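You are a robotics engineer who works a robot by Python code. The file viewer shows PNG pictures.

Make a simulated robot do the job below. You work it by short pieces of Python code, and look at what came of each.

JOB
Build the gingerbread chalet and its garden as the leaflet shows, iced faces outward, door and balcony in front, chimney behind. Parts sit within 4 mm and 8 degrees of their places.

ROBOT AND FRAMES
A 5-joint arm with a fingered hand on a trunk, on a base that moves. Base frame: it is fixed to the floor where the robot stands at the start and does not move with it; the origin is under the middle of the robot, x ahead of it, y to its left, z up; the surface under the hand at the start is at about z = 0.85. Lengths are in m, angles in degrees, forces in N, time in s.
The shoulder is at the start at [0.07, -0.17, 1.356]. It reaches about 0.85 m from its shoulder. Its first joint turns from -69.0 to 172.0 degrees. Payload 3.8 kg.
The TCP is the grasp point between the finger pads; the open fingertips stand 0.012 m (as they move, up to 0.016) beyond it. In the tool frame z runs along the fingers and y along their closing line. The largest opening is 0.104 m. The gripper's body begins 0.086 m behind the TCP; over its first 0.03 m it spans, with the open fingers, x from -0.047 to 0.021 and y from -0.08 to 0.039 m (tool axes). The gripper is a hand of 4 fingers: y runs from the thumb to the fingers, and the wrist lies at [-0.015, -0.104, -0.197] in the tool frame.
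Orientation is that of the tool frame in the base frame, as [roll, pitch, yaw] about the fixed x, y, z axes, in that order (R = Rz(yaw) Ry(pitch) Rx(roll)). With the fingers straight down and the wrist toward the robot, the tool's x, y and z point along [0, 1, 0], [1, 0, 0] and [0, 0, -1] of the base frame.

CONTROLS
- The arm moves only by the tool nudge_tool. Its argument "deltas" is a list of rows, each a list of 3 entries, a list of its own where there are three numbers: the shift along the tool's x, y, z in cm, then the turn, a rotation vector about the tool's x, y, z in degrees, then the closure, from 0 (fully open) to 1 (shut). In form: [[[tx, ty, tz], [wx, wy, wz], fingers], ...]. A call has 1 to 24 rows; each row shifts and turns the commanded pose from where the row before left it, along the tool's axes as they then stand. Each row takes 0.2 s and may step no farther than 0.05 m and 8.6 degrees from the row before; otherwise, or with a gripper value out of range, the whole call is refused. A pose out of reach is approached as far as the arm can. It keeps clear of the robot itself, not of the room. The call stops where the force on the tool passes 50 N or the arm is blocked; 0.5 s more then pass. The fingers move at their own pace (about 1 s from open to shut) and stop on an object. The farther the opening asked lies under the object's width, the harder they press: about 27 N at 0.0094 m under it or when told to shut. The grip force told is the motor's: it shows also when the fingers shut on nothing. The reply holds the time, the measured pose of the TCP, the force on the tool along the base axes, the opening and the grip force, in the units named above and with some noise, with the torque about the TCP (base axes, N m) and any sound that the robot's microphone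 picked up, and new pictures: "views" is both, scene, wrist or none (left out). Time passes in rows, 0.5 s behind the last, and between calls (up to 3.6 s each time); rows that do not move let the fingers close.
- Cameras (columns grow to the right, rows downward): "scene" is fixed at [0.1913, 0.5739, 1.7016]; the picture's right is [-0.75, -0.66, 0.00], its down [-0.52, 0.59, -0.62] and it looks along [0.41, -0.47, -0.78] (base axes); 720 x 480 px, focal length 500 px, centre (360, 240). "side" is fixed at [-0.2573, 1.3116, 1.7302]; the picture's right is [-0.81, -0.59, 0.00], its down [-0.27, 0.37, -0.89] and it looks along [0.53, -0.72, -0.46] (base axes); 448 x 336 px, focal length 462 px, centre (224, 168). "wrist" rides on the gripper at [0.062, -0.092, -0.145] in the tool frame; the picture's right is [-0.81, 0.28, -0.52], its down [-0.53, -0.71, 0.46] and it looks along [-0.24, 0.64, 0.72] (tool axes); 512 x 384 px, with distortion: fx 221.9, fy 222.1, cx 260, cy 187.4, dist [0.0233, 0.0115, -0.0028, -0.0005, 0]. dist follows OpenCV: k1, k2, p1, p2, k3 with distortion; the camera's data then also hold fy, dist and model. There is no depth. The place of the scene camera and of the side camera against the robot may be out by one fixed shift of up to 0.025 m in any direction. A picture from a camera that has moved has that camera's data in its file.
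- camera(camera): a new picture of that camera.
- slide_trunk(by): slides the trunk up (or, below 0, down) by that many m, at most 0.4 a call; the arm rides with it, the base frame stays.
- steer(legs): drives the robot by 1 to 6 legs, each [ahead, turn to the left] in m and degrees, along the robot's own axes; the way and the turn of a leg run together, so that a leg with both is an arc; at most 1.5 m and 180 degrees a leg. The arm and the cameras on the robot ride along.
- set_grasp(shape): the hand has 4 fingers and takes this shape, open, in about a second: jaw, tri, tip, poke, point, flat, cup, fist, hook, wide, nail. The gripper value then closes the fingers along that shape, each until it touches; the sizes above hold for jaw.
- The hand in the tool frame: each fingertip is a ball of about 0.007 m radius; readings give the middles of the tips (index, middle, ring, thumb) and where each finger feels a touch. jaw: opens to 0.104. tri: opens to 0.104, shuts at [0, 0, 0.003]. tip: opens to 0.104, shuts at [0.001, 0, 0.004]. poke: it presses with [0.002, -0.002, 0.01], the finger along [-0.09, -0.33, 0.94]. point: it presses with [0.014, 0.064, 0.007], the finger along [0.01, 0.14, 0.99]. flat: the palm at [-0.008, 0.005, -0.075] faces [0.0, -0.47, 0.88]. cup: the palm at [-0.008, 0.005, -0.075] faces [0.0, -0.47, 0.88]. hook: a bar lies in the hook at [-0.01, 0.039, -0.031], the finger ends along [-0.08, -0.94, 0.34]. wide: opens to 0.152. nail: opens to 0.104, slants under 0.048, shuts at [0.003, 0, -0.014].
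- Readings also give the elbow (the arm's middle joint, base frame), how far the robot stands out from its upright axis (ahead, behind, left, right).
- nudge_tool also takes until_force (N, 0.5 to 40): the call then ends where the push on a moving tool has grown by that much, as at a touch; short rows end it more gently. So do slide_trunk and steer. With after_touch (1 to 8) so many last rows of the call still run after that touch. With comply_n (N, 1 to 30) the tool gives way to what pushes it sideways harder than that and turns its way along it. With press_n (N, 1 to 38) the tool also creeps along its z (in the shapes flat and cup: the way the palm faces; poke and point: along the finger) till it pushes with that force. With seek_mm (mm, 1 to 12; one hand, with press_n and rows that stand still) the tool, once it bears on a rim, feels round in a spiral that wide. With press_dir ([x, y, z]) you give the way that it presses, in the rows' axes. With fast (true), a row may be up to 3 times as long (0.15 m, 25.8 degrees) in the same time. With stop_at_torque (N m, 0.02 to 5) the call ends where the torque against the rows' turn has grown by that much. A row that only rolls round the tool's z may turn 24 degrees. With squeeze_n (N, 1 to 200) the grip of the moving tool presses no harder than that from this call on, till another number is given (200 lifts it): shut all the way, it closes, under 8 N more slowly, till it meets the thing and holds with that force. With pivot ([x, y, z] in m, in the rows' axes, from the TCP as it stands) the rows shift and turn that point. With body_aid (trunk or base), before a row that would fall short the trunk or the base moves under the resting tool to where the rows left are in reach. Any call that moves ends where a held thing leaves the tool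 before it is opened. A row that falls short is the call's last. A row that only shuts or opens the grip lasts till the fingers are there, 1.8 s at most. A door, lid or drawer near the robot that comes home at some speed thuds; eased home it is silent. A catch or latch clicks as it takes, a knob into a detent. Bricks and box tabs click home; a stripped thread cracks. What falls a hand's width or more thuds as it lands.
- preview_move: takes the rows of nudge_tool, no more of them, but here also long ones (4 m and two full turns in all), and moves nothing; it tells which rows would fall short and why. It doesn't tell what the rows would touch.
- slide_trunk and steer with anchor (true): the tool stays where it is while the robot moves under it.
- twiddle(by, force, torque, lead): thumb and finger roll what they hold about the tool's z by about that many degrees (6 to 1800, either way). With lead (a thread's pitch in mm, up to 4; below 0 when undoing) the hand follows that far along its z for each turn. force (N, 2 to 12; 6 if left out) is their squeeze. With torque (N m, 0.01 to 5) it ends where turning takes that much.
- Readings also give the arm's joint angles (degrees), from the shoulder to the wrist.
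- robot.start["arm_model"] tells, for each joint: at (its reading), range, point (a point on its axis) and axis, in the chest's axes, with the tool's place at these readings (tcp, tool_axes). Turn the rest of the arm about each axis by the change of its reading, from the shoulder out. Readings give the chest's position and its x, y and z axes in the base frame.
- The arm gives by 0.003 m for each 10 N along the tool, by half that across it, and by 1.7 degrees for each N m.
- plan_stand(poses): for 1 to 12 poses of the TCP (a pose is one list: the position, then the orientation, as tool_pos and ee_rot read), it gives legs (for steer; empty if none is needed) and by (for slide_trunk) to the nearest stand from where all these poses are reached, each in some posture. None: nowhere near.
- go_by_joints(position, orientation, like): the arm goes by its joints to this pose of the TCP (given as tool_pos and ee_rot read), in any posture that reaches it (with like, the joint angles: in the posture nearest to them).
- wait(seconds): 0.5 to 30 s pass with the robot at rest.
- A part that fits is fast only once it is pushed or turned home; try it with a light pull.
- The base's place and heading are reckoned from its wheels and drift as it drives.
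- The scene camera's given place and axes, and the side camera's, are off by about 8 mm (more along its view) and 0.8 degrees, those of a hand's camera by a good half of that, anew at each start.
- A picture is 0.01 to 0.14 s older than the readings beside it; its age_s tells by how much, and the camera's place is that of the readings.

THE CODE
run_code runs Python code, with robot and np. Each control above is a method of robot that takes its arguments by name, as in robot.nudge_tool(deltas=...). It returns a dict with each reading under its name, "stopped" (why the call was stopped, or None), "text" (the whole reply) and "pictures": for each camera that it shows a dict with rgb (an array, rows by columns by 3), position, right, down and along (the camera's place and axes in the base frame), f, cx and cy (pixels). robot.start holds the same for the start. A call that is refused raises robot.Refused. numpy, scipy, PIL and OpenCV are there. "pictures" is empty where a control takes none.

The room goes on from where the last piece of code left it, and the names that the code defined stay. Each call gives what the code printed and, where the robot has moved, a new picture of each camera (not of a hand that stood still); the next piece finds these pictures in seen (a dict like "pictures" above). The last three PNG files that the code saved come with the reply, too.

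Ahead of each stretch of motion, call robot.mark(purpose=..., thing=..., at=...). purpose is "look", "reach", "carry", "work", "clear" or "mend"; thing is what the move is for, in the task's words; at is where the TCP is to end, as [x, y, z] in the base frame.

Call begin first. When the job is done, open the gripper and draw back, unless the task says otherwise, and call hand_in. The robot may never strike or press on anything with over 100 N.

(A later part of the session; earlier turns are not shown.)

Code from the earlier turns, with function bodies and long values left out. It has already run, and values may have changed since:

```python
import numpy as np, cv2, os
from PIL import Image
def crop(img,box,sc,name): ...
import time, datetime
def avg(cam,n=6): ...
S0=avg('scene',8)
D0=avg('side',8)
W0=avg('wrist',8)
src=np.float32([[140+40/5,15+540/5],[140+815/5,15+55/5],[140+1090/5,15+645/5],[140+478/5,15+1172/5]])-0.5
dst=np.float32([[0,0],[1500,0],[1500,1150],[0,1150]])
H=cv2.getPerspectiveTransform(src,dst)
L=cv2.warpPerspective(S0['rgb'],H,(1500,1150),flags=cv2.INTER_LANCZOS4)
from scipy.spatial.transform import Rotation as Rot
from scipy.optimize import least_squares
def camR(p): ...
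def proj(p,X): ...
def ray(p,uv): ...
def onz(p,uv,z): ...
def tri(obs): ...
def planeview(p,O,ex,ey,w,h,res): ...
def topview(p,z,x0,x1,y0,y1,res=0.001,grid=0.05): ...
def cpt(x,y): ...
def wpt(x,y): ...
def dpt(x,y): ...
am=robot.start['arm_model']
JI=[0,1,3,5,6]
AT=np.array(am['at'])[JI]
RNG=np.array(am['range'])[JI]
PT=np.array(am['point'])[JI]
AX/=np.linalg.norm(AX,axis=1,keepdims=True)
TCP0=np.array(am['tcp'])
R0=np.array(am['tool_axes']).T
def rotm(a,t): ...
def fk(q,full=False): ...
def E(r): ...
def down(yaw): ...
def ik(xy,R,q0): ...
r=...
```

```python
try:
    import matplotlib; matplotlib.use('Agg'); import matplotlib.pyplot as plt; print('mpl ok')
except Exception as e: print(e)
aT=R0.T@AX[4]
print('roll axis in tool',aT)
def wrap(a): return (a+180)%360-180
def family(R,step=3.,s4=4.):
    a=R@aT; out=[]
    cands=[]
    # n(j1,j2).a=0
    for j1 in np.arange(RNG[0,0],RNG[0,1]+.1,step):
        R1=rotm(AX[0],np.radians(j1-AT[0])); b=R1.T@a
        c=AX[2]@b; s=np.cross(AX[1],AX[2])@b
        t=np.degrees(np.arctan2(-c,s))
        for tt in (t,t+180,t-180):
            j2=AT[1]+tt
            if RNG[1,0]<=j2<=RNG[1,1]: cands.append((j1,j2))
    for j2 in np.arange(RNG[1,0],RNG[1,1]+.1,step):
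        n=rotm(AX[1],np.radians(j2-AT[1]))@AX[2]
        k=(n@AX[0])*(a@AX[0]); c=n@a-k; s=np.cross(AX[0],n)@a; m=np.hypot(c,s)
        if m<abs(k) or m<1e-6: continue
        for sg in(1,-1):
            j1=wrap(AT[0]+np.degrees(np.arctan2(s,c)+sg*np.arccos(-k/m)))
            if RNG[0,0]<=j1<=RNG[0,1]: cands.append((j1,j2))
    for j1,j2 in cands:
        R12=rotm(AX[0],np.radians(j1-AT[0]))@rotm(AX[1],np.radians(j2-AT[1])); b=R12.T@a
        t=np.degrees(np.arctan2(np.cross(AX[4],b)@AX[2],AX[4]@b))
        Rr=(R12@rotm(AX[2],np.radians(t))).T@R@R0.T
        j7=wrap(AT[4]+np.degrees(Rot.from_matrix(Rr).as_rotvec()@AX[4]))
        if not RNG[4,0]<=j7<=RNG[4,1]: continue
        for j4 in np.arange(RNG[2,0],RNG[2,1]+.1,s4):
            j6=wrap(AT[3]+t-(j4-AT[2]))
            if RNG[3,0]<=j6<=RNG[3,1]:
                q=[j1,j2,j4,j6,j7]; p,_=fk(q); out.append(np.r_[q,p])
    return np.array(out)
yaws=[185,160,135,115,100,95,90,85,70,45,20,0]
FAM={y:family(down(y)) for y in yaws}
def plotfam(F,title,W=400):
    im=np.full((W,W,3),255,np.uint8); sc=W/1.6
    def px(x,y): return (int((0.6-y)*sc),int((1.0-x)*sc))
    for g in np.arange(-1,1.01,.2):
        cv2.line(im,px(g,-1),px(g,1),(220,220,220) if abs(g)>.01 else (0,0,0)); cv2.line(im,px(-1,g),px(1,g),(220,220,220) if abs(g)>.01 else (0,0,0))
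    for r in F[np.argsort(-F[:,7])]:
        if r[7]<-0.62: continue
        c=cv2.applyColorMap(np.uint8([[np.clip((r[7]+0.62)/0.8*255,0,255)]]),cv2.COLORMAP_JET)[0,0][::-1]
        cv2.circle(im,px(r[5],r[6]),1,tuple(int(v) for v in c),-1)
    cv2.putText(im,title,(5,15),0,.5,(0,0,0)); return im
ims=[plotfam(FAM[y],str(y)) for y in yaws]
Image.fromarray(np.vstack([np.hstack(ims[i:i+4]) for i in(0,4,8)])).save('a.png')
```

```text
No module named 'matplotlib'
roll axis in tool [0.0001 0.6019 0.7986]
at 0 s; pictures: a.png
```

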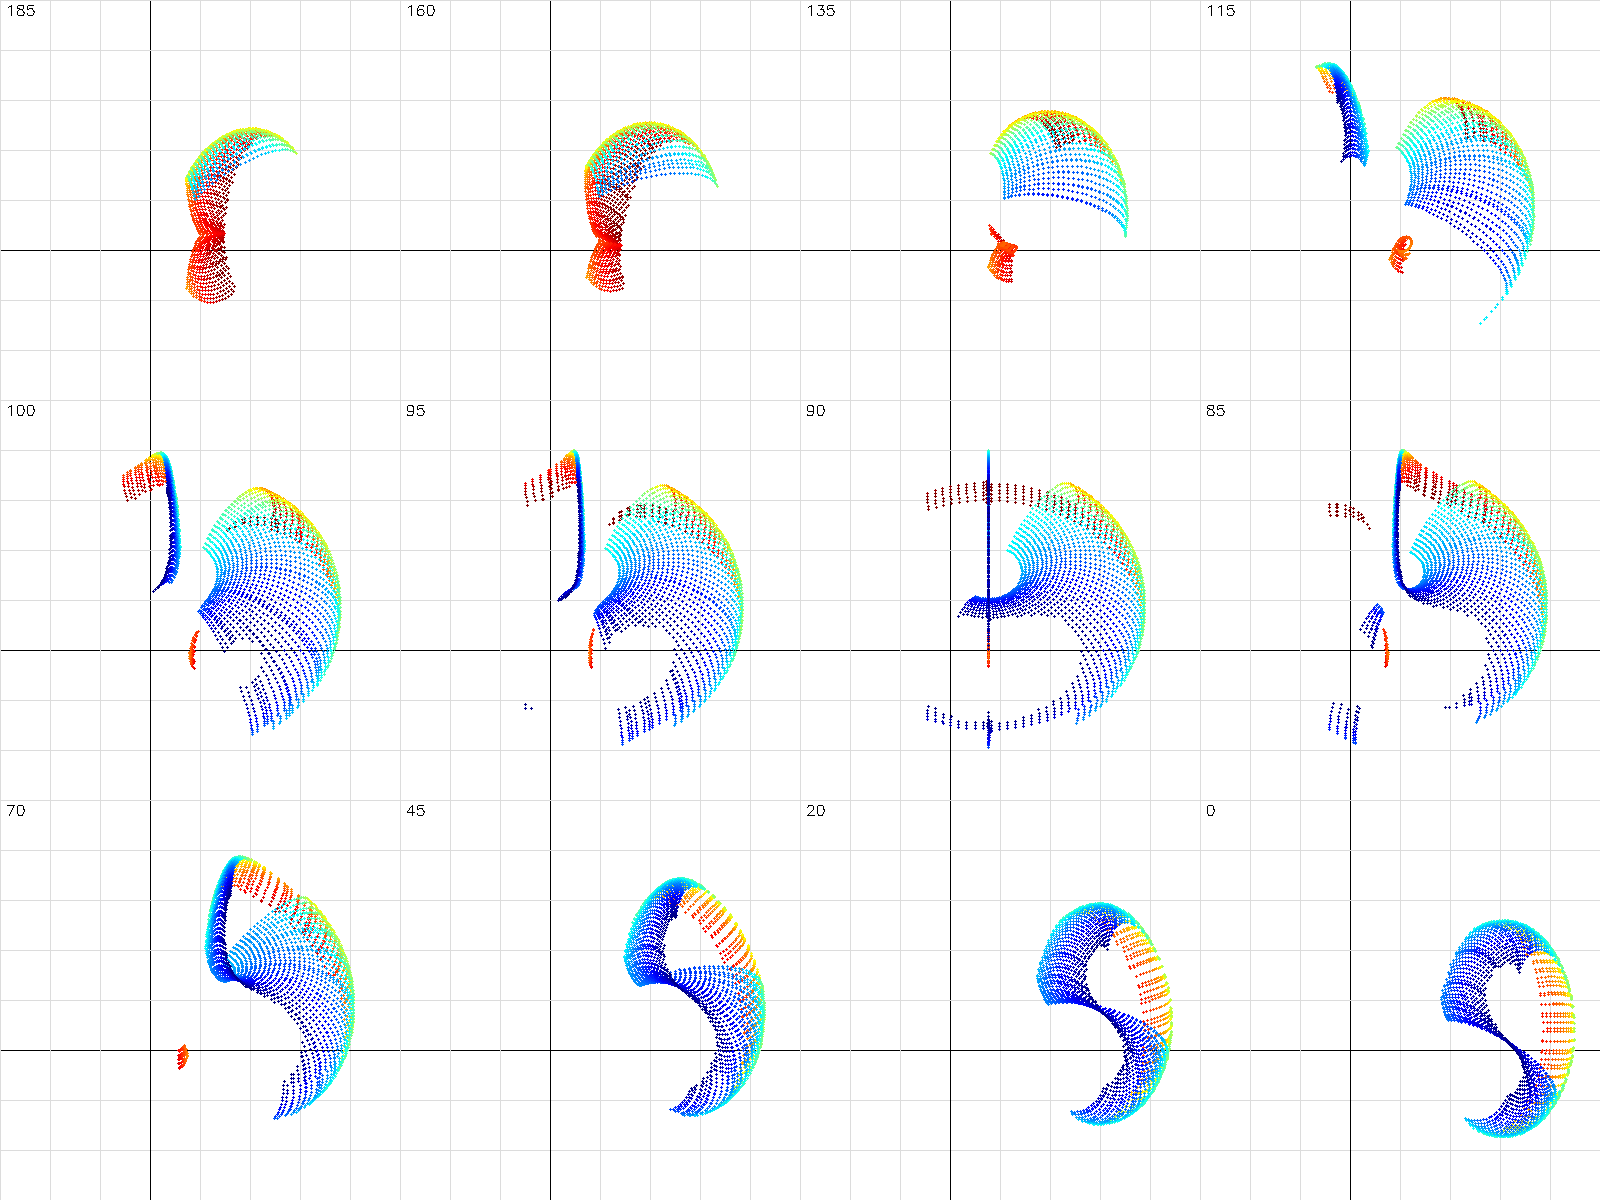

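```python
yaws=[200,215,230,250,270,-70,-55,-40,-25,-10,10,30]
for y in yaws: FAM[y]=family(down(y))
ims=[plotfam(FAM[y],str(y)) if len(FAM[y]) else np.zeros((400,400,3),np.uint8) for y in yaws]
Image.fromarray(np.vstack([np.hstack(ims[i:i+4]) for i in(0,4,8)])).save('a.png')
a=topview(S0,0.0,-0.6,1.4,-1.8,1.2,0.003,0.2); b=topview(D0,0.0,-0.6,1.4,-1.8,1.2,0.003,0.2)
Image.fromarray(np.vstack([a,b])).save('b.png')
crop(D0['rgb'],(280,0,448,336),4,'c.png')
for z in (0.2,0.25,0.3): print(z,onz(S0,[(500,398),(575,393),(640,440),(455,462)],z)[:,:2].ravel())
```

```text
0.2 [ 0.252  -0.1419  0.0872 -0.3094 -0.1197 -0.3048  0.2487  0.1031]
0.25 [ 0.25   -0.1181  0.0906 -0.2799 -0.1093 -0.2755  0.2468  0.1188]
0.3 [ 0.248  -0.0943  0.0941 -0.2505 -0.099  -0.2462  0.2449  0.1344]
at 0 s; pictures: a.png, b.png, c.png
```

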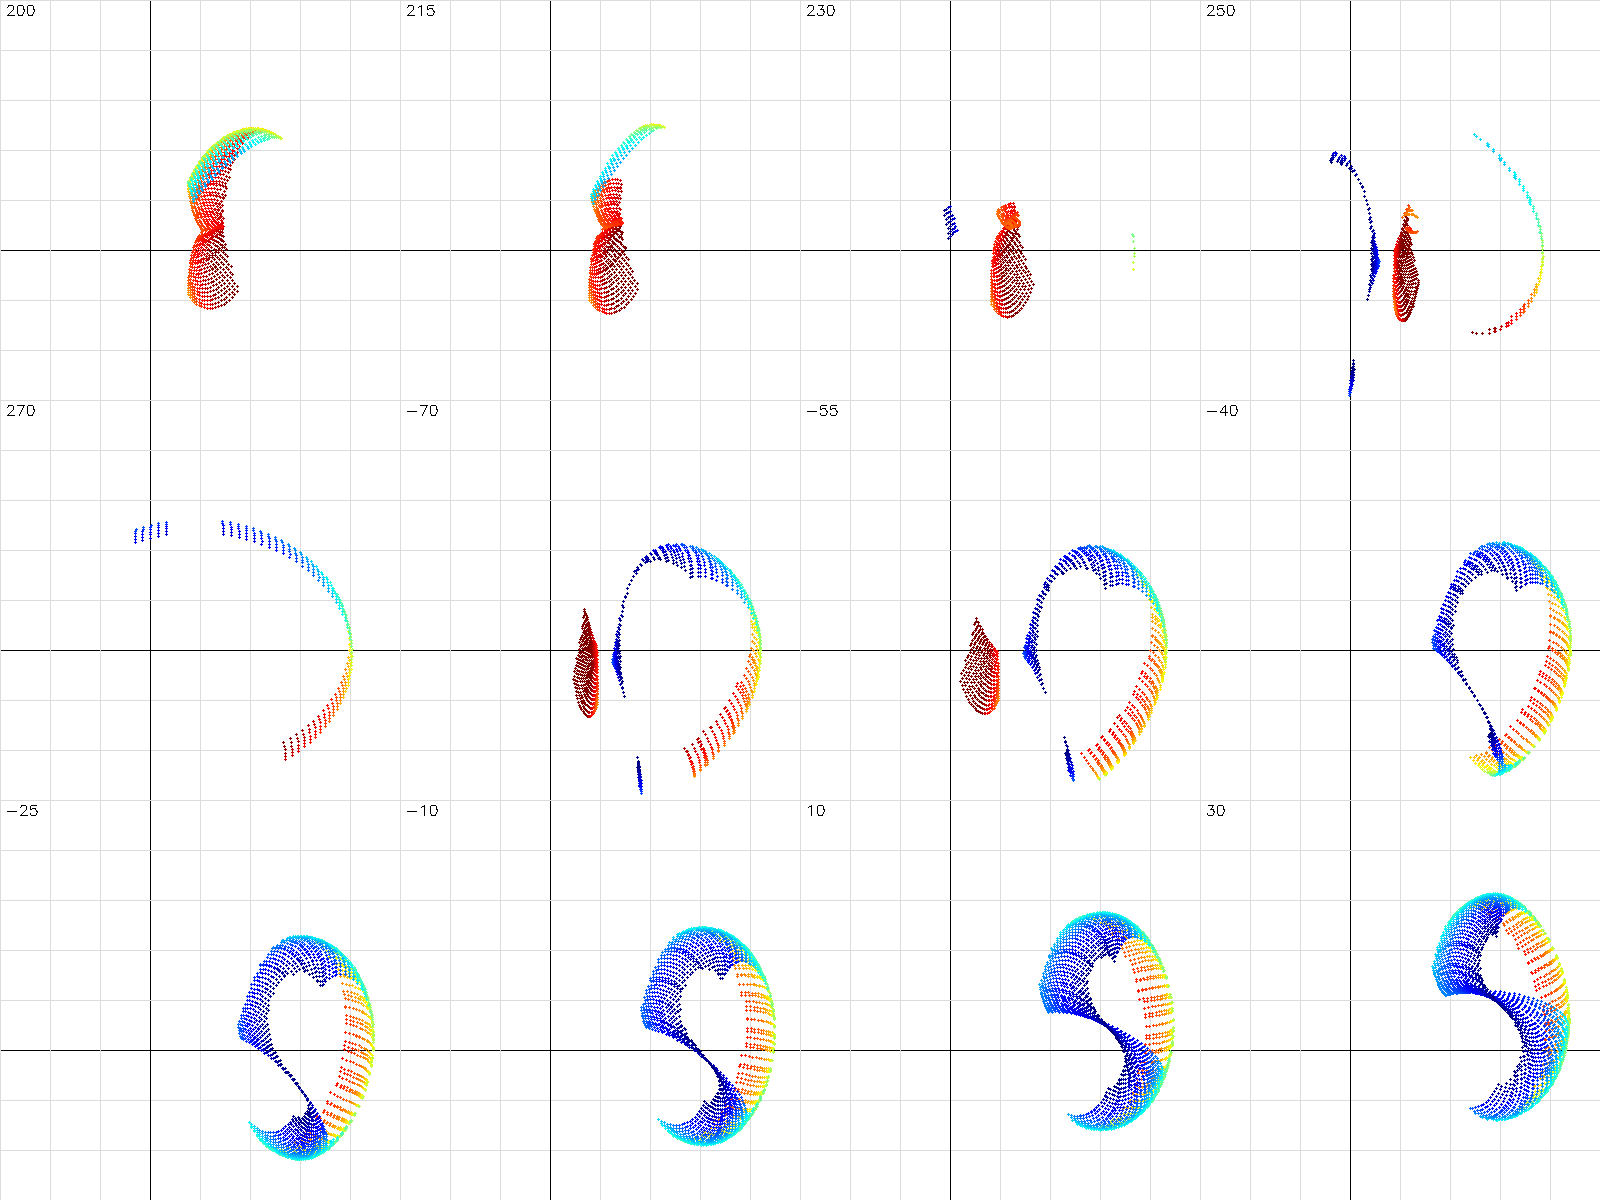

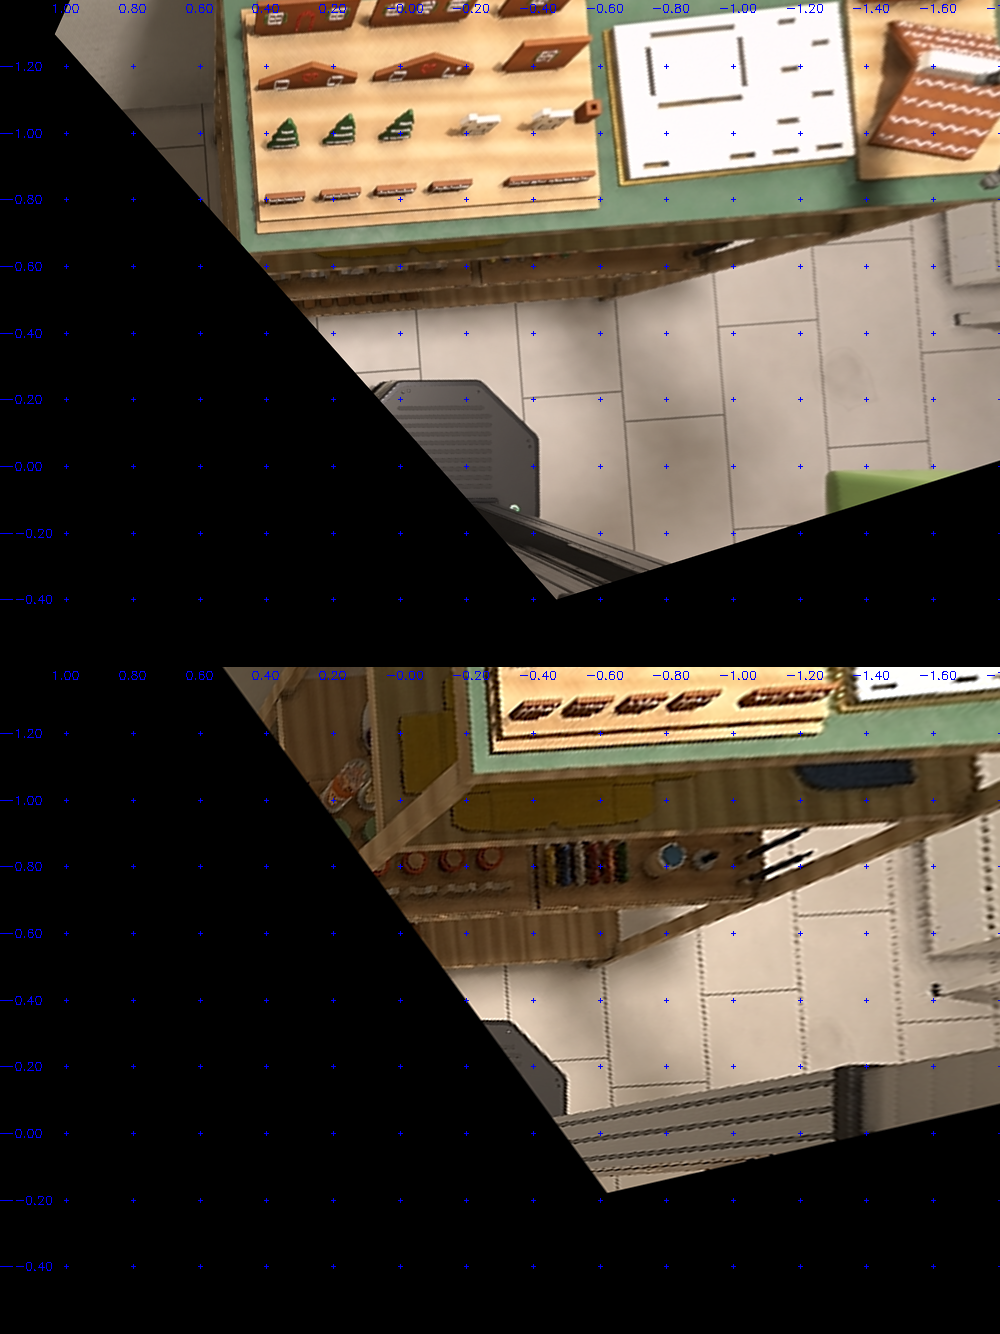

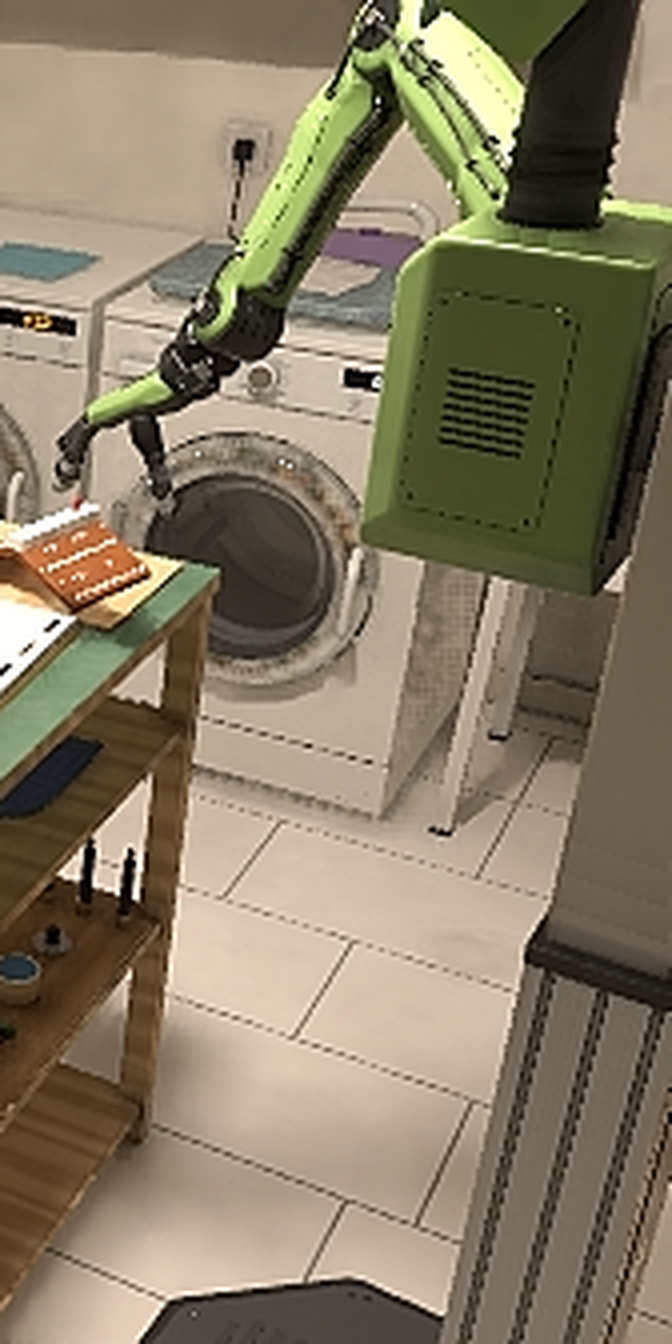

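```python
def near(F,x,y,mask=None):
    G=F if mask is None else F[mask(F)]
    return G[np.argmin(np.hypot(G[:,5]-x,G[:,6]-y))]
arch=lambda F:(F[:,7]<-0.25)&(F[:,5]>0.1)
F=FAM[0]
for y in (-0.42,-0.46,-0.5,-0.55,-0.6,-0.65,-0.7,-0.75):
    for x in (0.35,0.40,0.45,0.48,0.50):
        q,e,z=ik(np.array([x,y]),down(0),near(F,x,y,arch)[:5])
        if e<0.05:
            print(x,y,'z %.3f'%z,q.round(0),'elbow',fk(q,True)[2][2].round(2))
for yaw in (170,180,190,200,210,215,220,230,240,250,260,270):
  for ph in (-30,-15,0,15,30):
    R=down(yaw)@rotm([0,1,0],np.radians(ph)); F=family(R,2,3)
    if len(F)==0: continue
    F=F[F[:,7]<0]
    if len(F)==0: continue
    d=-R[:2,1]; r=F[:,5:7]@d; b=F[np.argmax(r)]
    print(yaw,ph,'reach %.3f'%r.max(),b.round(2),'n>0.6:',(r>0.6).sum())
```

```text
0.35 -0.42 z -0.431 [  -9.   37.  116. -109.   95.] elbow [ 0.06 -0.38 -0.27]
0.35 -0.46 z -0.491 [-10.  37. 103. -95.  96.] elbow [ 0.05 -0.38 -0.27]
0.4 -0.46 z -0.441 [   0.   37.  102. -102.   90.] elbow [ 0.1  -0.37 -0.27]
0.35 -0.5 z -0.537 [ -9.  37.  89. -82.  95.] elbow [ 0.06 -0.38 -0.27]
0.4 -0.5 z -0.494 [  1.  37.  89. -89.  90.] elbow [ 0.1  -0.37 -0.27]
0.45 -0.5 z -0.423 [ 11.  38.  90. -99.  83.] elbow [ 0.15 -0.38 -0.26]
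0.48 -0.5 z -0.339 [  22.   39.   92. -109.   76.] elbow [ 0.2  -0.38 -0.23]
0.35 -0.55 z -0.580 [ -4.  37.  71. -68.  92.] elbow [ 0.08 -0.37 -0.27]
0.4 -0.55 z -0.540 [  4.  37.  71. -75.  87.] elbow [ 0.12 -0.37 -0.27]
0.45 -0.55 z -0.479 [ 13.  38.  73. -83.  82.] elbow [ 0.16 -0.38 -0.25]
0.48 -0.55 z -0.421 [ 20.  39.  75. -91.  78.] elbow [ 0.19 -0.38 -0.24]
0.5 -0.55 z -0.357 [ 27.  40.  78. -99.  73.] elbow [ 0.21 -0.39 -0.22]
0.35 -0.6 z -0.609 [  5.  37.  51. -55.  87.] elbow [ 0.12 -0.37 -0.27]
0.4 -0.6 z -0.567 [ 11.  38.  53. -62.  83.] elbow [ 0.15 -0.38 -0.26]
0.45 -0.6 z -0.507 [ 19.  38.  56. -70.  79.] elbow [ 0.18 -0.38 -0.24]
0.48 -0.6 z -0.453 [ 24.  40.  59. -78.  75.] elbow [ 0.2  -0.39 -0.23]
0.5 -0.6 z -0.401 [ 29.  41.  62. -84.  72.] elbow [ 0.22 -0.39 -0.21]
0.35 -0.65 z -0.613 [ 17.  38.  26. -40.  79.] elbow [ 0.18 -0.38 -0.25]
0.4 -0.65 z -0.569 [ 22.  39.  32. -49.  76.] elbow [ 0.2  -0.38 -0.23]
0.45 -0.65 z -0.506 [ 28.  40.  38. -60.  73.] elbow [ 0.22 -0.39 -0.22]
0.48 -0.65 z -0.451 [ 32.  42.  43. -68.  69.] elbow [ 0.23 -0.39 -0.2 ]
0.5 -0.65 z -0.395 [ 36.  43.  48. -76.  66.] elbow [ 0.24 -0.4  -0.18]
0.4 -0.7 z -0.530 [ 36.  43.  11. -40.  66.] elbow [ 0.24 -0.4  -0.18]
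0.45 -0.7 z -0.466 [ 39.  44.  23. -53.  64.] elbow [ 0.25 -0.41 -0.17]
0.48 -0.7 z -0.400 [ 43.  46.  32. -65.  61.] elbow [ 0.25 -0.41 -0.15]
0.45 -0.75 z -0.370 [ 52.  50.  19. -57.  53.] elbow [ 0.26 -0.43 -0.11]
170 -30 reach 0.669 [-60.    80.77   8.   114.04  -0.69   0.11  -0.7   -0.26] n>0.6: 293
170 -15 reach 0.653 [-66.    93.34  11.   112.92  15.66   0.18  -0.7   -0.23] n>0.6: 84
170 0 reach 0.577 [-66.   111.16  17.   112.48  39.07   0.31  -0.64  -0.18] n>0.6: 0
170 15 reach 0.492 [-66.   122.74  26.   112.39  56.52   0.38  -0.57  -0.17] n>0.6: 0
170 30 reach 0.426 [-66.   129.46  35.   114.07  69.57   0.39  -0.5   -0.16] n>0.6: 0
180 -30 reach 0.687 [-60.    90.01  14.   113.02   0.01   0.19  -0.69  -0.24] n>0.6: 364
180 -15 reach 0.674 [-66.   101.74  14.   113.95  14.75   0.25  -0.67  -0.21] n>0.6: 139
180 0 reach 0.607 [-66.   118.36  20.   113.17  36.49   0.36  -0.61  -0.17] n>0.6: 4
180 15 reach 0.527 [-66.   129.86  29.   112.66  53.37   0.41  -0.53  -0.16] n>0.6: 0
180 30 reach 0.461 [-66.   137.03  38.   114.03  66.37   0.42  -0.46  -0.16] n>0.6: 0
190 -30 reach 0.698 [-61.12  97.    17.   114.86  -2.22   0.24  -0.67  -0.22] n>0.6: 400
190 -15 reach 0.688 [-66.   109.56  17.   114.86  13.04   0.31  -0.64  -0.19] n>0.6: 189
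190 0 reach 0.630 [-66.   125.34  23.   113.63  33.45   0.41  -0.57  -0.16] n>0.6: 26
190 15 reach 0.555 [-66.   136.91  32.   112.61  49.88   0.45  -0.48  -0.15] n>0.6: 0
190 30 reach 0.489 [-66.   144.58  41.   113.6   62.85   0.45  -0.42  -0.15] n>0.6: 0
200 -30 reach 0.701 [-58.7  107.    23.   114.26  -0.34   0.33  -0.63  -0.18] n>0.6: 399
200 -15 reach 0.693 [-66.   117.02  23.   112.6   10.71   0.37  -0.6   -0.18] n>0.6: 219
200 0 reach 0.646 [-66.   132.2   26.   113.79  30.04   0.44  -0.53  -0.15] n>0.6: 57
200 15 reach 0.576 [-66.   143.92  35.   112.2   46.1    0.48  -0.44  -0.15] n>0.6: 0
200 30 reach 0.256 [  2.96 147.   131.    87.04  92.65   0.18  -0.21  -0.  ] n>0.6: 0
210 -30 reach 0.695 [-62.   111.58  26.   114.84  -6.62   0.35  -0.6   -0.19] n>0.6: 367
210 -15 reach 0.694 [-66.   124.25  26.   113.09   7.89   0.41  -0.56  -0.17] n>0.6: 230
210 0 reach 0.655 [-66.   139.01  29.   113.64  26.31   0.48  -0.48  -0.14] n>0.6: 71
210 15 reach 0.254 [ 13.01 147.   137.    82.9   80.49   0.17  -0.19  -0.01] n>0.6: 0
210 30 reach 0.679 [  60.     56.31    2.   -114.74 -171.35    0.23   -0.65   -0.33] n>0.6: 32
215 -30 reach 0.689 [-60.   116.6   29.   114.87  -5.57   0.38  -0.57  -0.17] n>0.6: 335
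215 -15 reach 0.692 [-66.   127.81  26.   114.74   6.33   0.43  -0.54  -0.16] n>0.6: 219
215 0 reach 0.658 [-66.   142.4   29.   114.92  24.34   0.49  -0.46  -0.13] n>0.6: 77
215 15 reach 0.653 [  62.5    75.      2.   -114.81  159.51    0.1    -0.72   -0.25] n>0.6: 10
215 30 reach 0.672 [  58.     52.34    5.   -114.48 -171.69    0.26   -0.64   -0.34] n>0.6: 52
220 -30 reach 0.681 [-58.42 121.    32.   114.87  -5.38   0.41  -0.54  -0.15] n>0.6: 297
220 -15 reach 0.687 [-66.   131.34  29.   113.3    4.67   0.45  -0.52  -0.16] n>0.6: 201
220 0 reach 0.656 [-66.   145.79  32.   113.12  22.32   0.5   -0.43  -0.14] n>0.6: 29
220 15 reach 0.672 [  66.79   59.      2.   -114.51  171.95    0.25   -0.67   -0.3 ] n>0.6: 22
220 30 reach 0.662 [  56.     47.44    8.   -114.11 -170.95    0.29   -0.62   -0.37] n>0.6: 67
230 -30 reach 0.659 [-62.   126.1   35.   114.04 -12.13   0.43  -0.51  -0.16] n>0.6: 203
230 -15 reach 0.672 [-66.   138.38  32.   113.18   1.12   0.48  -0.47  -0.15] n>0.6: 164
230 0 reach 0.511 [  62.95   83.      2.   -114.94  131.42    0.05   -0.73   -0.22] n>0.6: 0
230 15 reach 0.648 [  62.59   53.      8.   -114.63  168.71    0.3    -0.65   -0.32] n>0.6: 30
230 30 reach 0.631 [  49.69   39.     17.   -114.39 -170.5     0.34   -0.58   -0.41] n>0.6: 55
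240 -30 reach 0.630 [-62.   133.26  38.   114.65 -15.56   0.46  -0.47  -0.15] n>0.6: 92
240 -15 reach 0.650 [-66.   145.39  35.   112.69  -2.72   0.51  -0.42  -0.15] n>0.6: 38
240 0 reach 0.611 [  72.     50.39    2.   -114.99  156.7     0.35   -0.61   -0.31] n>0.6: 2
240 15 reach 0.635 [  66.28   25.      8.   -114.77 -171.5     0.48   -0.44   -0.38] n>0.6: 28
240 30 reach 0.579 [  41.72   51.     26.   -112.69  170.39    0.27   -0.69   -0.36] n>0.6: 0
250 -30 reach 0.596 [-66.   139.2   38.   114.8  -22.23   0.48  -0.43  -0.16] n>0.6: 0
250 -15 reach 0.238 [ 15.08 147.   137.    85.74  31.73   0.19  -0.18  -0.01] n>0.6: 0
250 0 reach 0.612 [  74.     32.46    2.   -114.55  165.77    0.48   -0.48   -0.33] n>0.6: 4
250 15 reach 0.586 [  72.      1.82    2.   -113.53 -156.89    0.55   -0.22   -0.37] n>0.6: 0
250 30 reach 0.519 [  34.67   45.     38.   -114.14  170.18    0.32   -0.65   -0.4 ] n>0.6: 0
260 -30 reach 0.557 [-66.   146.76  41.   114.25 -25.84   0.5   -0.38  -0.16] n>0.6: 0
260 -15 reach 0.427 [  68.3    53.      2.   -114.69  128.35    0.33   -0.61   -0.32] n>0.6: 0
260 0 reach 0.591 [  72.     18.25    5.   -114.49  170.74    0.54   -0.36   -0.36] n>0.6: 0
260 15 reach 0.535 [  72.6   -15.      2.   -114.47 -149.03    0.53   -0.05   -0.36] n>0.6: 0
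260 30 reach 0.438 [  27.38   43.     50.   -114.95  166.83    0.33   -0.63   -0.41] n>0.6: 0
270 -30 reach 0.209 [  6.86 147.   131.    91.86   4.66   0.21  -0.18  -0.  ] n>0.6: 0
270 -15 reach 0.463 [  71.03   33.      2.   -114.31  139.84    0.46   -0.47   -0.35] n>0.6: 0
270 0 reach 0.516 [  53.01    9.     23.   -113.02  171.      0.52   -0.28   -0.47] n>0.6: 0
270 15 reach 0.401 [  33.05   33.     47.   -114.69  158.16    0.4    -0.54   -0.46] n>0.6: 0
270 30 reach 0.344 [  23.15   45.     59.   -114.61  159.63    0.34   -0.64   -0.39] n>0.6: 0
at 0 s; pictures: none, as the robot has not moved
```

```python
rs=[robot.camera(camera='wrist') for _ in range(6)]
print(rs[0].keys())
for r in rs:
    p=r['pictures']['wrist']; print(r.get('tool_pos'),r.get('ee_rot'),p['position'],p['along'],r.get('joint angles'),r.get('clock'))
print(rs[0]['text'])
crop(S0['rgb'],(375,50,475,120),12,'a.png')
crop(S0['rgb'],(445,70,555,160),11,'b.png')
crop(D0['rgb'],(215,110,335,165),12,'c.png')
```

```text
dict_keys(['stopped', 'text', 'taken', 'pictures'])
None None [ 0.4099 -0.2618  1.1751] [ 0.6448 -0.2437 -0.7245] None None
None None [ 0.4099 -0.2618  1.1751] [ 0.6448 -0.2437 -0.7245] None None
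None None [ 0.4099 -0.2618  1.1751] [ 0.6448 -0.2437 -0.7245] None None
None None [ 0.4099 -0.2618  1.1751] [ 0.6448 -0.2437 -0.7245] None None
None None [ 0.4099 -0.2618  1.1751] [ 0.6448 -0.2437 -0.7245] None None
None None [ 0.4099 -0.2618  1.1751] [ 0.6448 -0.2437 -0.7245] None None
taken
at 0 s; pictures: a.png, b.png, c.png
```

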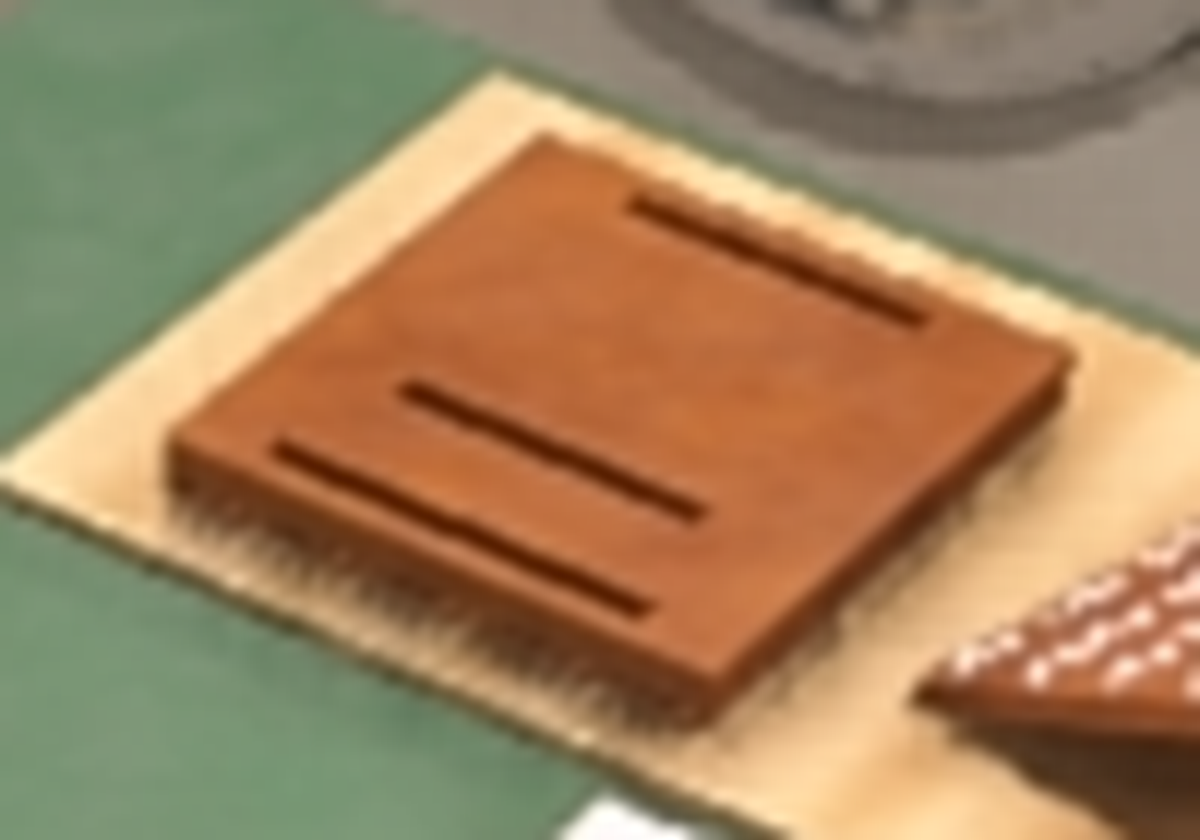

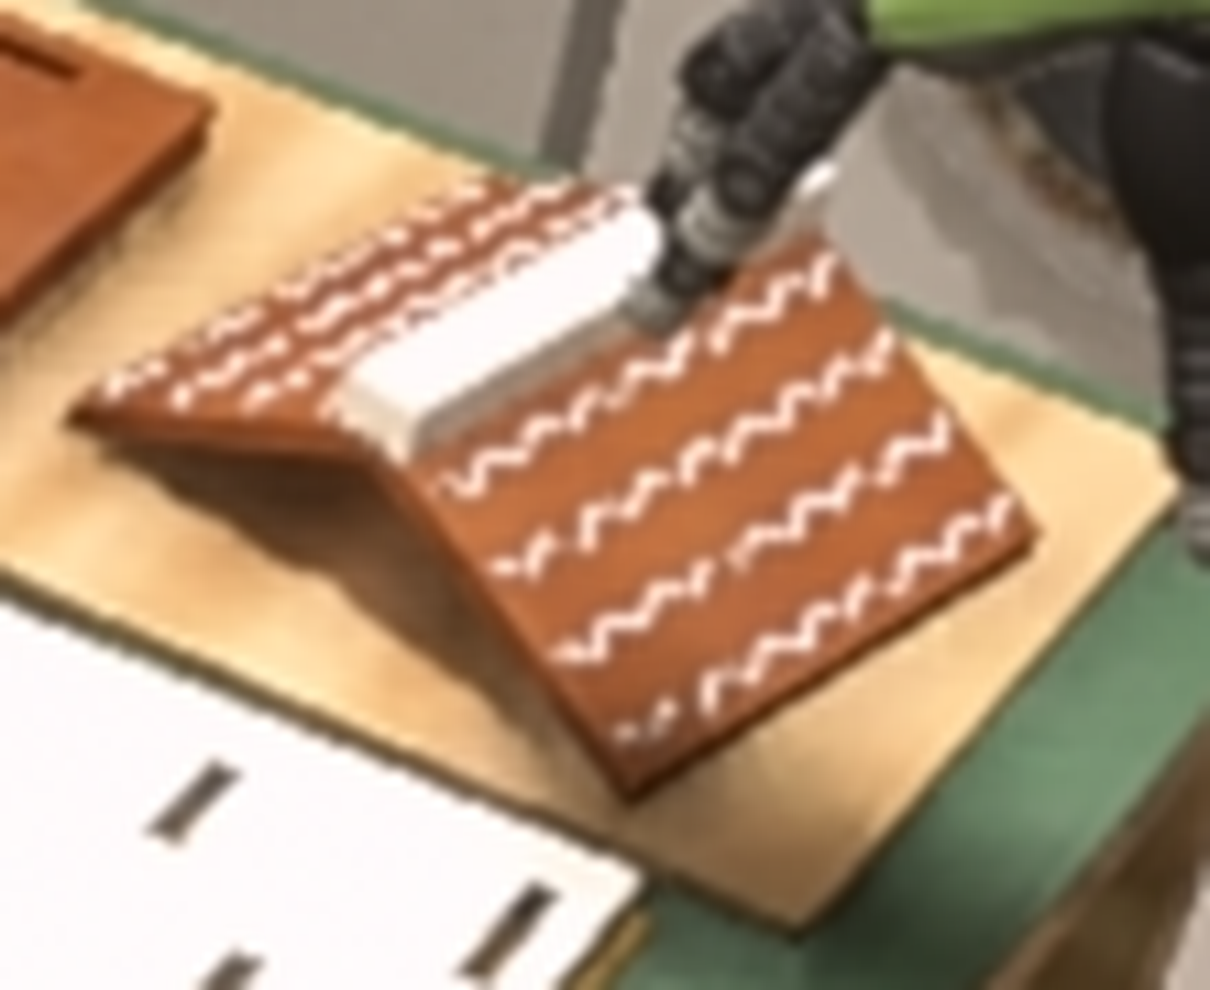

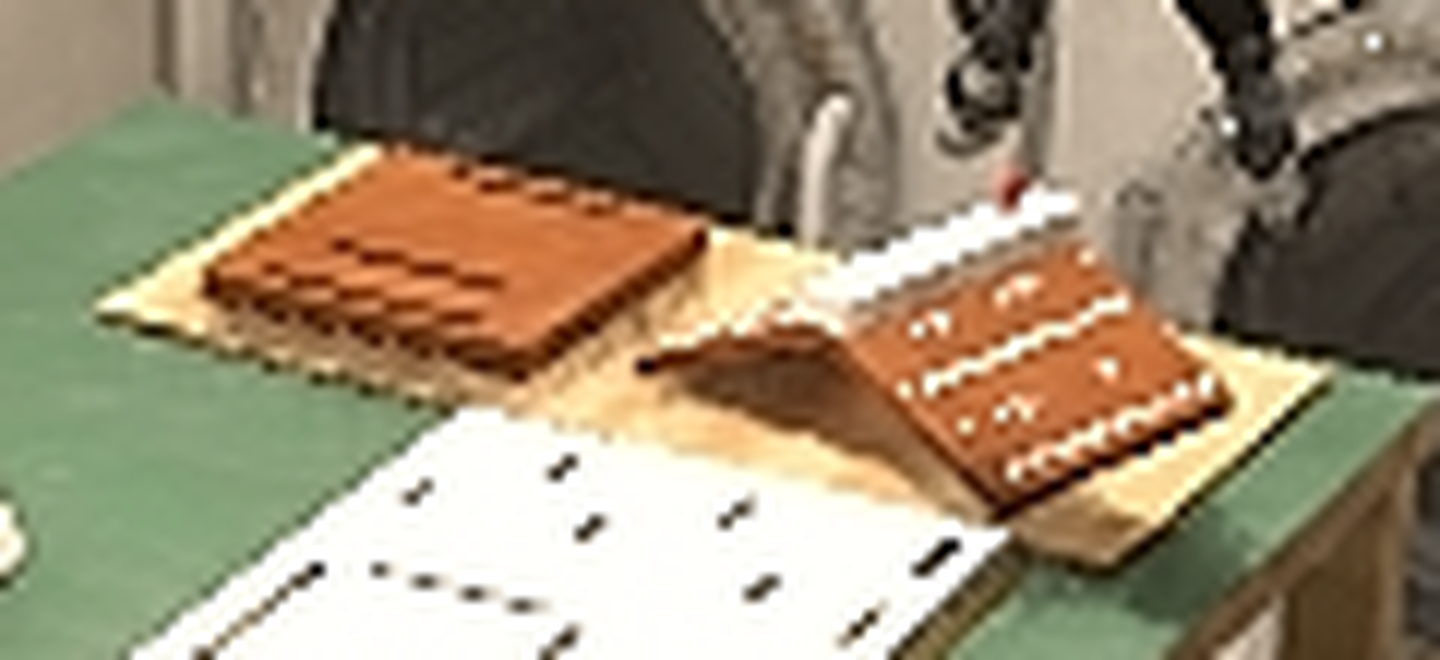

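```python
from scipy.ndimage import map_coordinates, gaussian_filter1d
def Rz(a): return rotm([0,0,1],np.radians(a))
def moved(p,R,t):
    q=dict(p); q['position']=R@np.asarray(p['position'])+t
    M=camR(p)@R.T; q['right'],q['down'],q['along']=M; return q
def perturb(p,v):
    q=dict(p); q['position']=np.asarray(p['position'])+v[:3]
    M=camR(p)@Rot.from_rotvec(v[3:6]).as_matrix().T; q['right'],q['down'],q['along']=M; return q
def toT(p,th=5.0): return moved(p,Rz(-th),np.zeros(3))
def lin(p):
    if '_lin' not in p: p['_lin']=(p['rgb']/255.)**1.0
    return p['_lin']
def edge_pts(p,A,B,sign=0,w=(.33,.33,.33),rng=3.0,step=2.0,trim=1.5,minc=0.04,hw=1.5):
    """edge points of the 3D segment A-B; sign: +1 brighter to the left of A->B in the picture's sense given by inside point"""
    A=np.asarray(A,float);B=np.asarray(B,float)
    if min((np.array([A,B])-p['position'])@np.asarray(p['along']))<0.03: return np.zeros((0,2)),np.zeros(0)
    a,b=proj(p,[A,B]); L=np.linalg.norm(b-a)
    if L<2*trim+0.5 or L>3000: return np.zeros((0,2)),np.zeros(0)
    n=max(2,int((L-2*trim)/step)+1); ts=np.linspace(trim/L,1-trim/L,n)
    P=proj(p,A+ts[:,None]*(B-A)); Q=proj(p,A+(ts[:,None]+1e-3)*(B-A)); d=Q-P; d/=np.linalg.norm(d,axis=1,keepdims=True); N=np.stack([d[:,1],-d[:,0]],1)
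    g=lin(p)@np.asarray(w,float); H_,W_=g.shape
    s=np.arange(-rng-hw-1,rng+hw+1.01,0.25); out=[];tt=[]
    for i in range(n):
        if not(3<P[i,0]<W_-3 and 3<P[i,1]<H_-3): continue
        if 'mask' in p and p['mask'][int(P[i,1]),int(P[i,0])]: continue
        pr=np.mean([map_coordinates(g,[P[i,1]-.5+s*N[i,1]+k*d[i,1],P[i,0]-.5+s*N[i,0]+k*d[i,0]],order=1,mode='nearest') for k in(-.6,0,.6)],0)
        gr=gaussian_filter1d(pr,2.0,order=1); gr=np.abs(gr) if sign==0 else gr*sign
        ok=np.abs(s)<=rng; j=np.argmax(np.where(ok,gr,-9))
        if gr[j]*8<minc or gr[j]<gr[j-1] or gr[j]<gr[j+1]: continue
        m=np.abs(s-s[j])<=hw; ww=np.clip(gr[m]-0.25*gr[j],0,None); out.append(P[i]+N[i]*(s[m]@ww/ww.sum())); tt.append(ts[i])
    return np.array(out).reshape(-1,2),np.array(tt)
def undist(p,uv): return ray(p,uv)@camR(p).T if len(uv) else np.zeros((0,3))
def lres(p,A,B,dc):
    Rm=camR(p); n=np.cross(Rm@(A-p['position']),Rm@(B-p['position'])); n/=np.hypot(n[0],n[1])
    return (dc@n)/dc[:,2]*p['f']
def rect(cx,cy,z,lx,ly,yaw=0):
    c=np.array([[-1,-1],[-1,1],[1,1],[1,-1]])*[lx/2,ly/2]; c=c@Rz(yaw)[:2,:2].T+[cx,cy]; return np.c_[c,np.full(4,z)]
def loop(P): return [(P[i],P[(i+1)%len(P)]) for i in range(len(P))]
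def overlay(p,segs,box=None,sc=3,pts=None,col=(0,255,255),gam=1.0):
    H_,W_=p['rgb'].shape[:2]; box=box or (0,0,W_,H_)
    src=p['rgb'] if gam==1 else (255*(p['rgb']/255.)**gam).astype(np.uint8)
    im=np.array(Image.fromarray(src).crop(box).resize((int((box[2]-box[0])*sc),int((box[3]-box[1])*sc)),Image.BICUBIC))
    for sg in segs:
        A,B=np.asarray(sg[0],float),np.asarray(sg[1],float)
        X=A+np.linspace(0,1,8)[:,None]*(B-A); c=(X-p['position'])@camR(p).T
        if c[:,2].min()<0.02 or np.abs(c[:,:2]/c[:,2:]).max()>2.5: continue
        P=(proj(p,X)-box[:2])*sc-.5
        cv2.polylines(im,[(P*16).astype(np.int32)],False,col,1,cv2.LINE_AA,4)
    if pts is not None:
        for q in pts: cv2.circle(im,tuple(((q-box[:2])*sc).astype(int)),1,(255,0,0),-1)
    return im
def save(im,n): Image.fromarray(im).save(n)
W0T=toT(W0); S0T=toT(S0); D0T=toT(D0)
# first guesses from the top view (base frame, z=0.865)
def tv(u,v): return (Rz(-5)@np.array([0.9-v*0.0006,0.2-u*0.0006,0]))[:2]
g={'back':(522,289,.0085,.123),'front':(537,459,.0085,.123),'left':(419,384,.071,.0085),'right':(641,364,.071,.0085),'t1':(748,268,.0085,.025),'t2':(829,321,.0085,.025),'t3':(754,384,.0085,.025),'s1':(832,444,.0085,.031),'s2':(748,509,.0085,.031),'f2':(638,592,.0085,.037),'f3':(742,582,.0085,.037),'f4':(846,573,.0085,.037)}
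SL={k:np.r_[tv(v[0],v[1]),v[2:]] for k,v in g.items()}
zP=0.865
for it in range(3):
  allp=[]
  for k,v in SL.items():
    ms=[edge_pts(W0T,A,B,sign=1,w=(0,0.3,0.7),rng=1.5,step=1,trim=1)[0] for A,B in loop(rect(v[0],v[1],zP,v[2],v[3]))]
    allp+=[q for m in ms for q in m]; ds=[undist(W0T,m) for m in ms]
    r=least_squares(lambda u:np.r_[np.concatenate([lres(W0T,A,B,d) for (A,B),d in zip(loop(rect(u[0],u[1],zP,u[2],u[3],u[4])),ds)]),(u[:4]-v)*10],np.r_[v,0],x_scale=[1e-3]*4+[1])
    SL[k]=r.x[:4]
    if it==2: print(k,r.x,[len(m) for m in ms],np.std(r.fun).round(2))
save(overlay(W0T,[s for v in SL.values() for s in loop(rect(v[0],v[1],zP,v[2],v[3]))],(0,30,270,260),5.5,allp),'a.png')
print(onz(W0T,[wpt(762,450),wpt(668,738),wpt(253,130)],zP))
```

```text
back [ 0.7136 -0.1761  0.0082  0.1231  0.1819] [83, 2, 82, 2] 0.04
front [ 0.6112 -0.1765  0.0085  0.1234  0.2364] [103, 4, 101, 3] 0.05
left [ 0.6622 -0.1095  0.0717  0.0087  0.0694] [7, 39, 6, 38] 0.06
right [ 0.6626 -0.2431  0.0716  0.0088  0.2367] [5, 30, 4, 30] 0.05
t1 [ 0.714  -0.3125  0.0082  0.0258  0.1449] [12, 2, 12, 2] 0.03
t2 [ 0.6782 -0.3581  0.0082  0.0258  0.2911] [12, 2, 12, 2] 0.04
t3 [ 0.6449 -0.3099  0.0082  0.0259  0.2087] [14, 2, 14, 2] 0.04
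s1 [ 0.6049 -0.3535  0.0084  0.0319  0.3202] [17, 3, 17, 3] 0.04
s2 [ 0.5705 -0.3001  0.0083  0.0319  0.1513] [21, 3, 20, 3] 0.04
f2 [ 0.5277 -0.2296  0.0069  0.0383  1.5366] [33, 4, 32, 3] 0.29
f3 [ 0.528  -0.2923  0.0067  0.0382  0.9655] [28, 3, 27, 3] 0.23
f4 [ 0.5277 -0.3551  0.0079  0.0379 -0.0498] [24, 4, 24, 3] 0.17
[[ 0.7334 -0.3891  0.865 ]
 [ 0.5144 -0.3909  0.865 ]
 [ 0.7325 -0.0642  0.865 ]]
at 0 s; pictures: a.png
```

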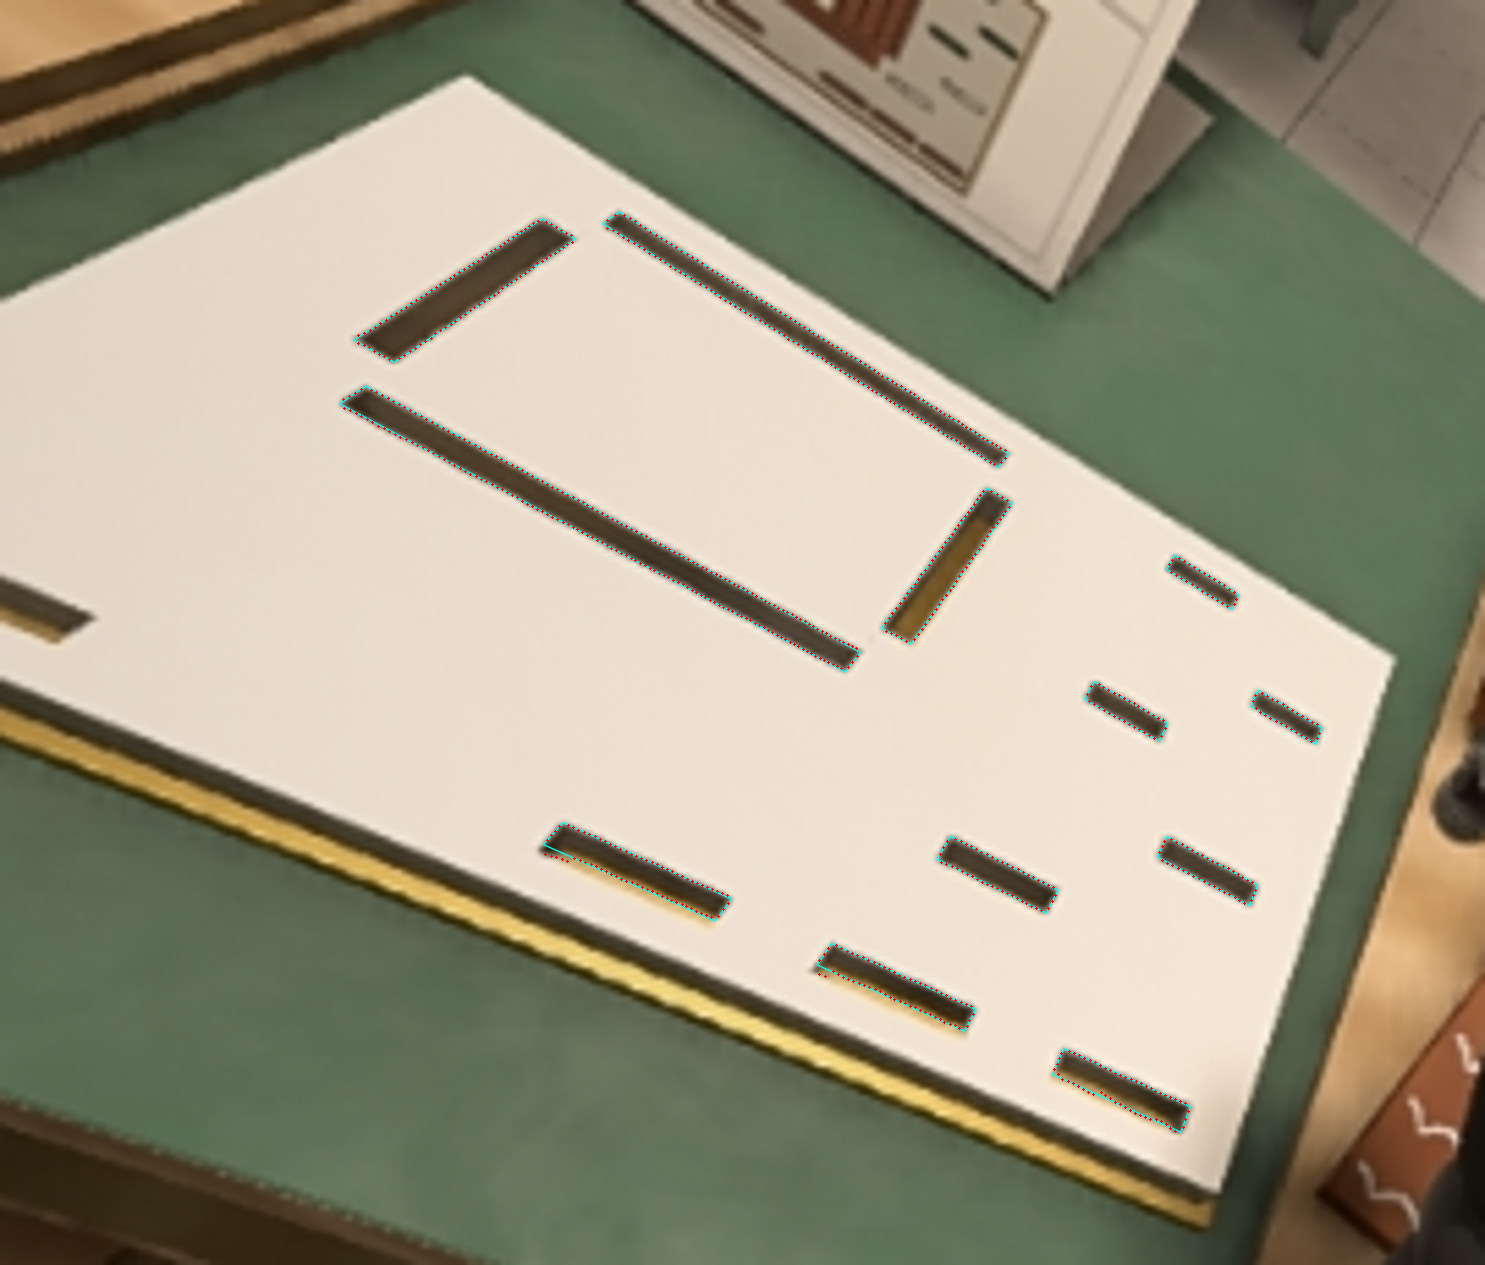

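```python
LOG=[]; PICS=[]
KEYS=['clock','stopped','tool_pos','ee_rot','ft_force','finger_gap','grip_force','joint angles','robot x, y, heading','chest position']
def note(r,show=True):
    global last
    last=r; LOG.append({k:v for k,v in r.items() if k!='pictures'})
    if show: print(' | '.join('%s'%(r.get(k),) for k in KEYS))
    return r
def shot(cam='wrist',n=4):
    ps=[robot.camera(camera=cam)['pictures'][cam] for _ in range(n)]
    p=dict(ps[-1]); p['rgb']=np.mean([q['rgb'].astype(float) for q in ps],0).round().astype(np.uint8)
    p['rd']=LOG[-1]; p['cam']=cam; PICS.append(p); return p
note(robot.start); W0['rd']=LOG[-1]; W0['cam']='wrist'; PICS.append(W0)
robot.mark(purpose='reach',thing='front wall',at=[0.72,0.45,1.0])
r=note(robot.slide_trunk(by=0.10)); print(r['text'])
W1=shot()
print(W1['position'],W1['along'])
```

```text
0.0 | None | [0.4988, -0.3237, 1.0282] | [180.0, 0.1, 90.0] | [0.2, 0.9, -0.1] | 0.1035 | 0.0 | [-53.0, 137.1, 0.0, 114.6, 0.0, -24.6, 137.1] | [0.0, 0.0005, 0.2] | [0.0005, -0.0, 1.3555]
1.7 | None | [0.5008, -0.3244, 1.1284] | [180.0, 0.1, 90.0] | [-0.4, -0.4, -0.2] | 0.1035 | 0.1 | [-53.0, 137.1, 0.0, 114.6, 0.0, -24.6, 137.1] | [0.0, 0.0005, 0.2] | [0.0013, -0.0006, 1.4553]
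clock: 1.7
tool_pos: [0.5008, -0.3244, 1.1284]
ee_rot: [180.0, 0.1, 90.0]
ft_force: [-0.4, -0.4, -0.2]
moment: [0.01, 0.0, 0.02]
finger_gap: 0.1035
grip_force: 0.1
shape: jaw
fingertips: [[0.0058, 0.0578, 0.0031], [-0.0113, 0.0587, 0.0043], [-0.0274, 0.0586, -0.001], [0.0001, -0.0588, 0.0018]]
joint angles: [-53.0, 137.1, 0.0, 114.6, 0.0, -24.6, 137.1]
elbow: [0.2868, -0.3998, 1.5832]
trunk travel left (down, up): [-0.908, 0.032]
robot x, y, heading: [0.0, 0.0005, 0.2]
stands out: [0.576, 0.272, 0.309, 0.477]
chest position: [0.0013, -0.0006, 1.4553]
chest axes: [[1.0, 0.0, -0.0002], [0.0, 1.0, 0.0004], [0.0002, -0.0004, 1.0]]
[ 0.4085 -0.2618  1.2744] [ 0.6447 -0.2434 -0.7246]
at 2 s; pictures: scene, wrist, side
```

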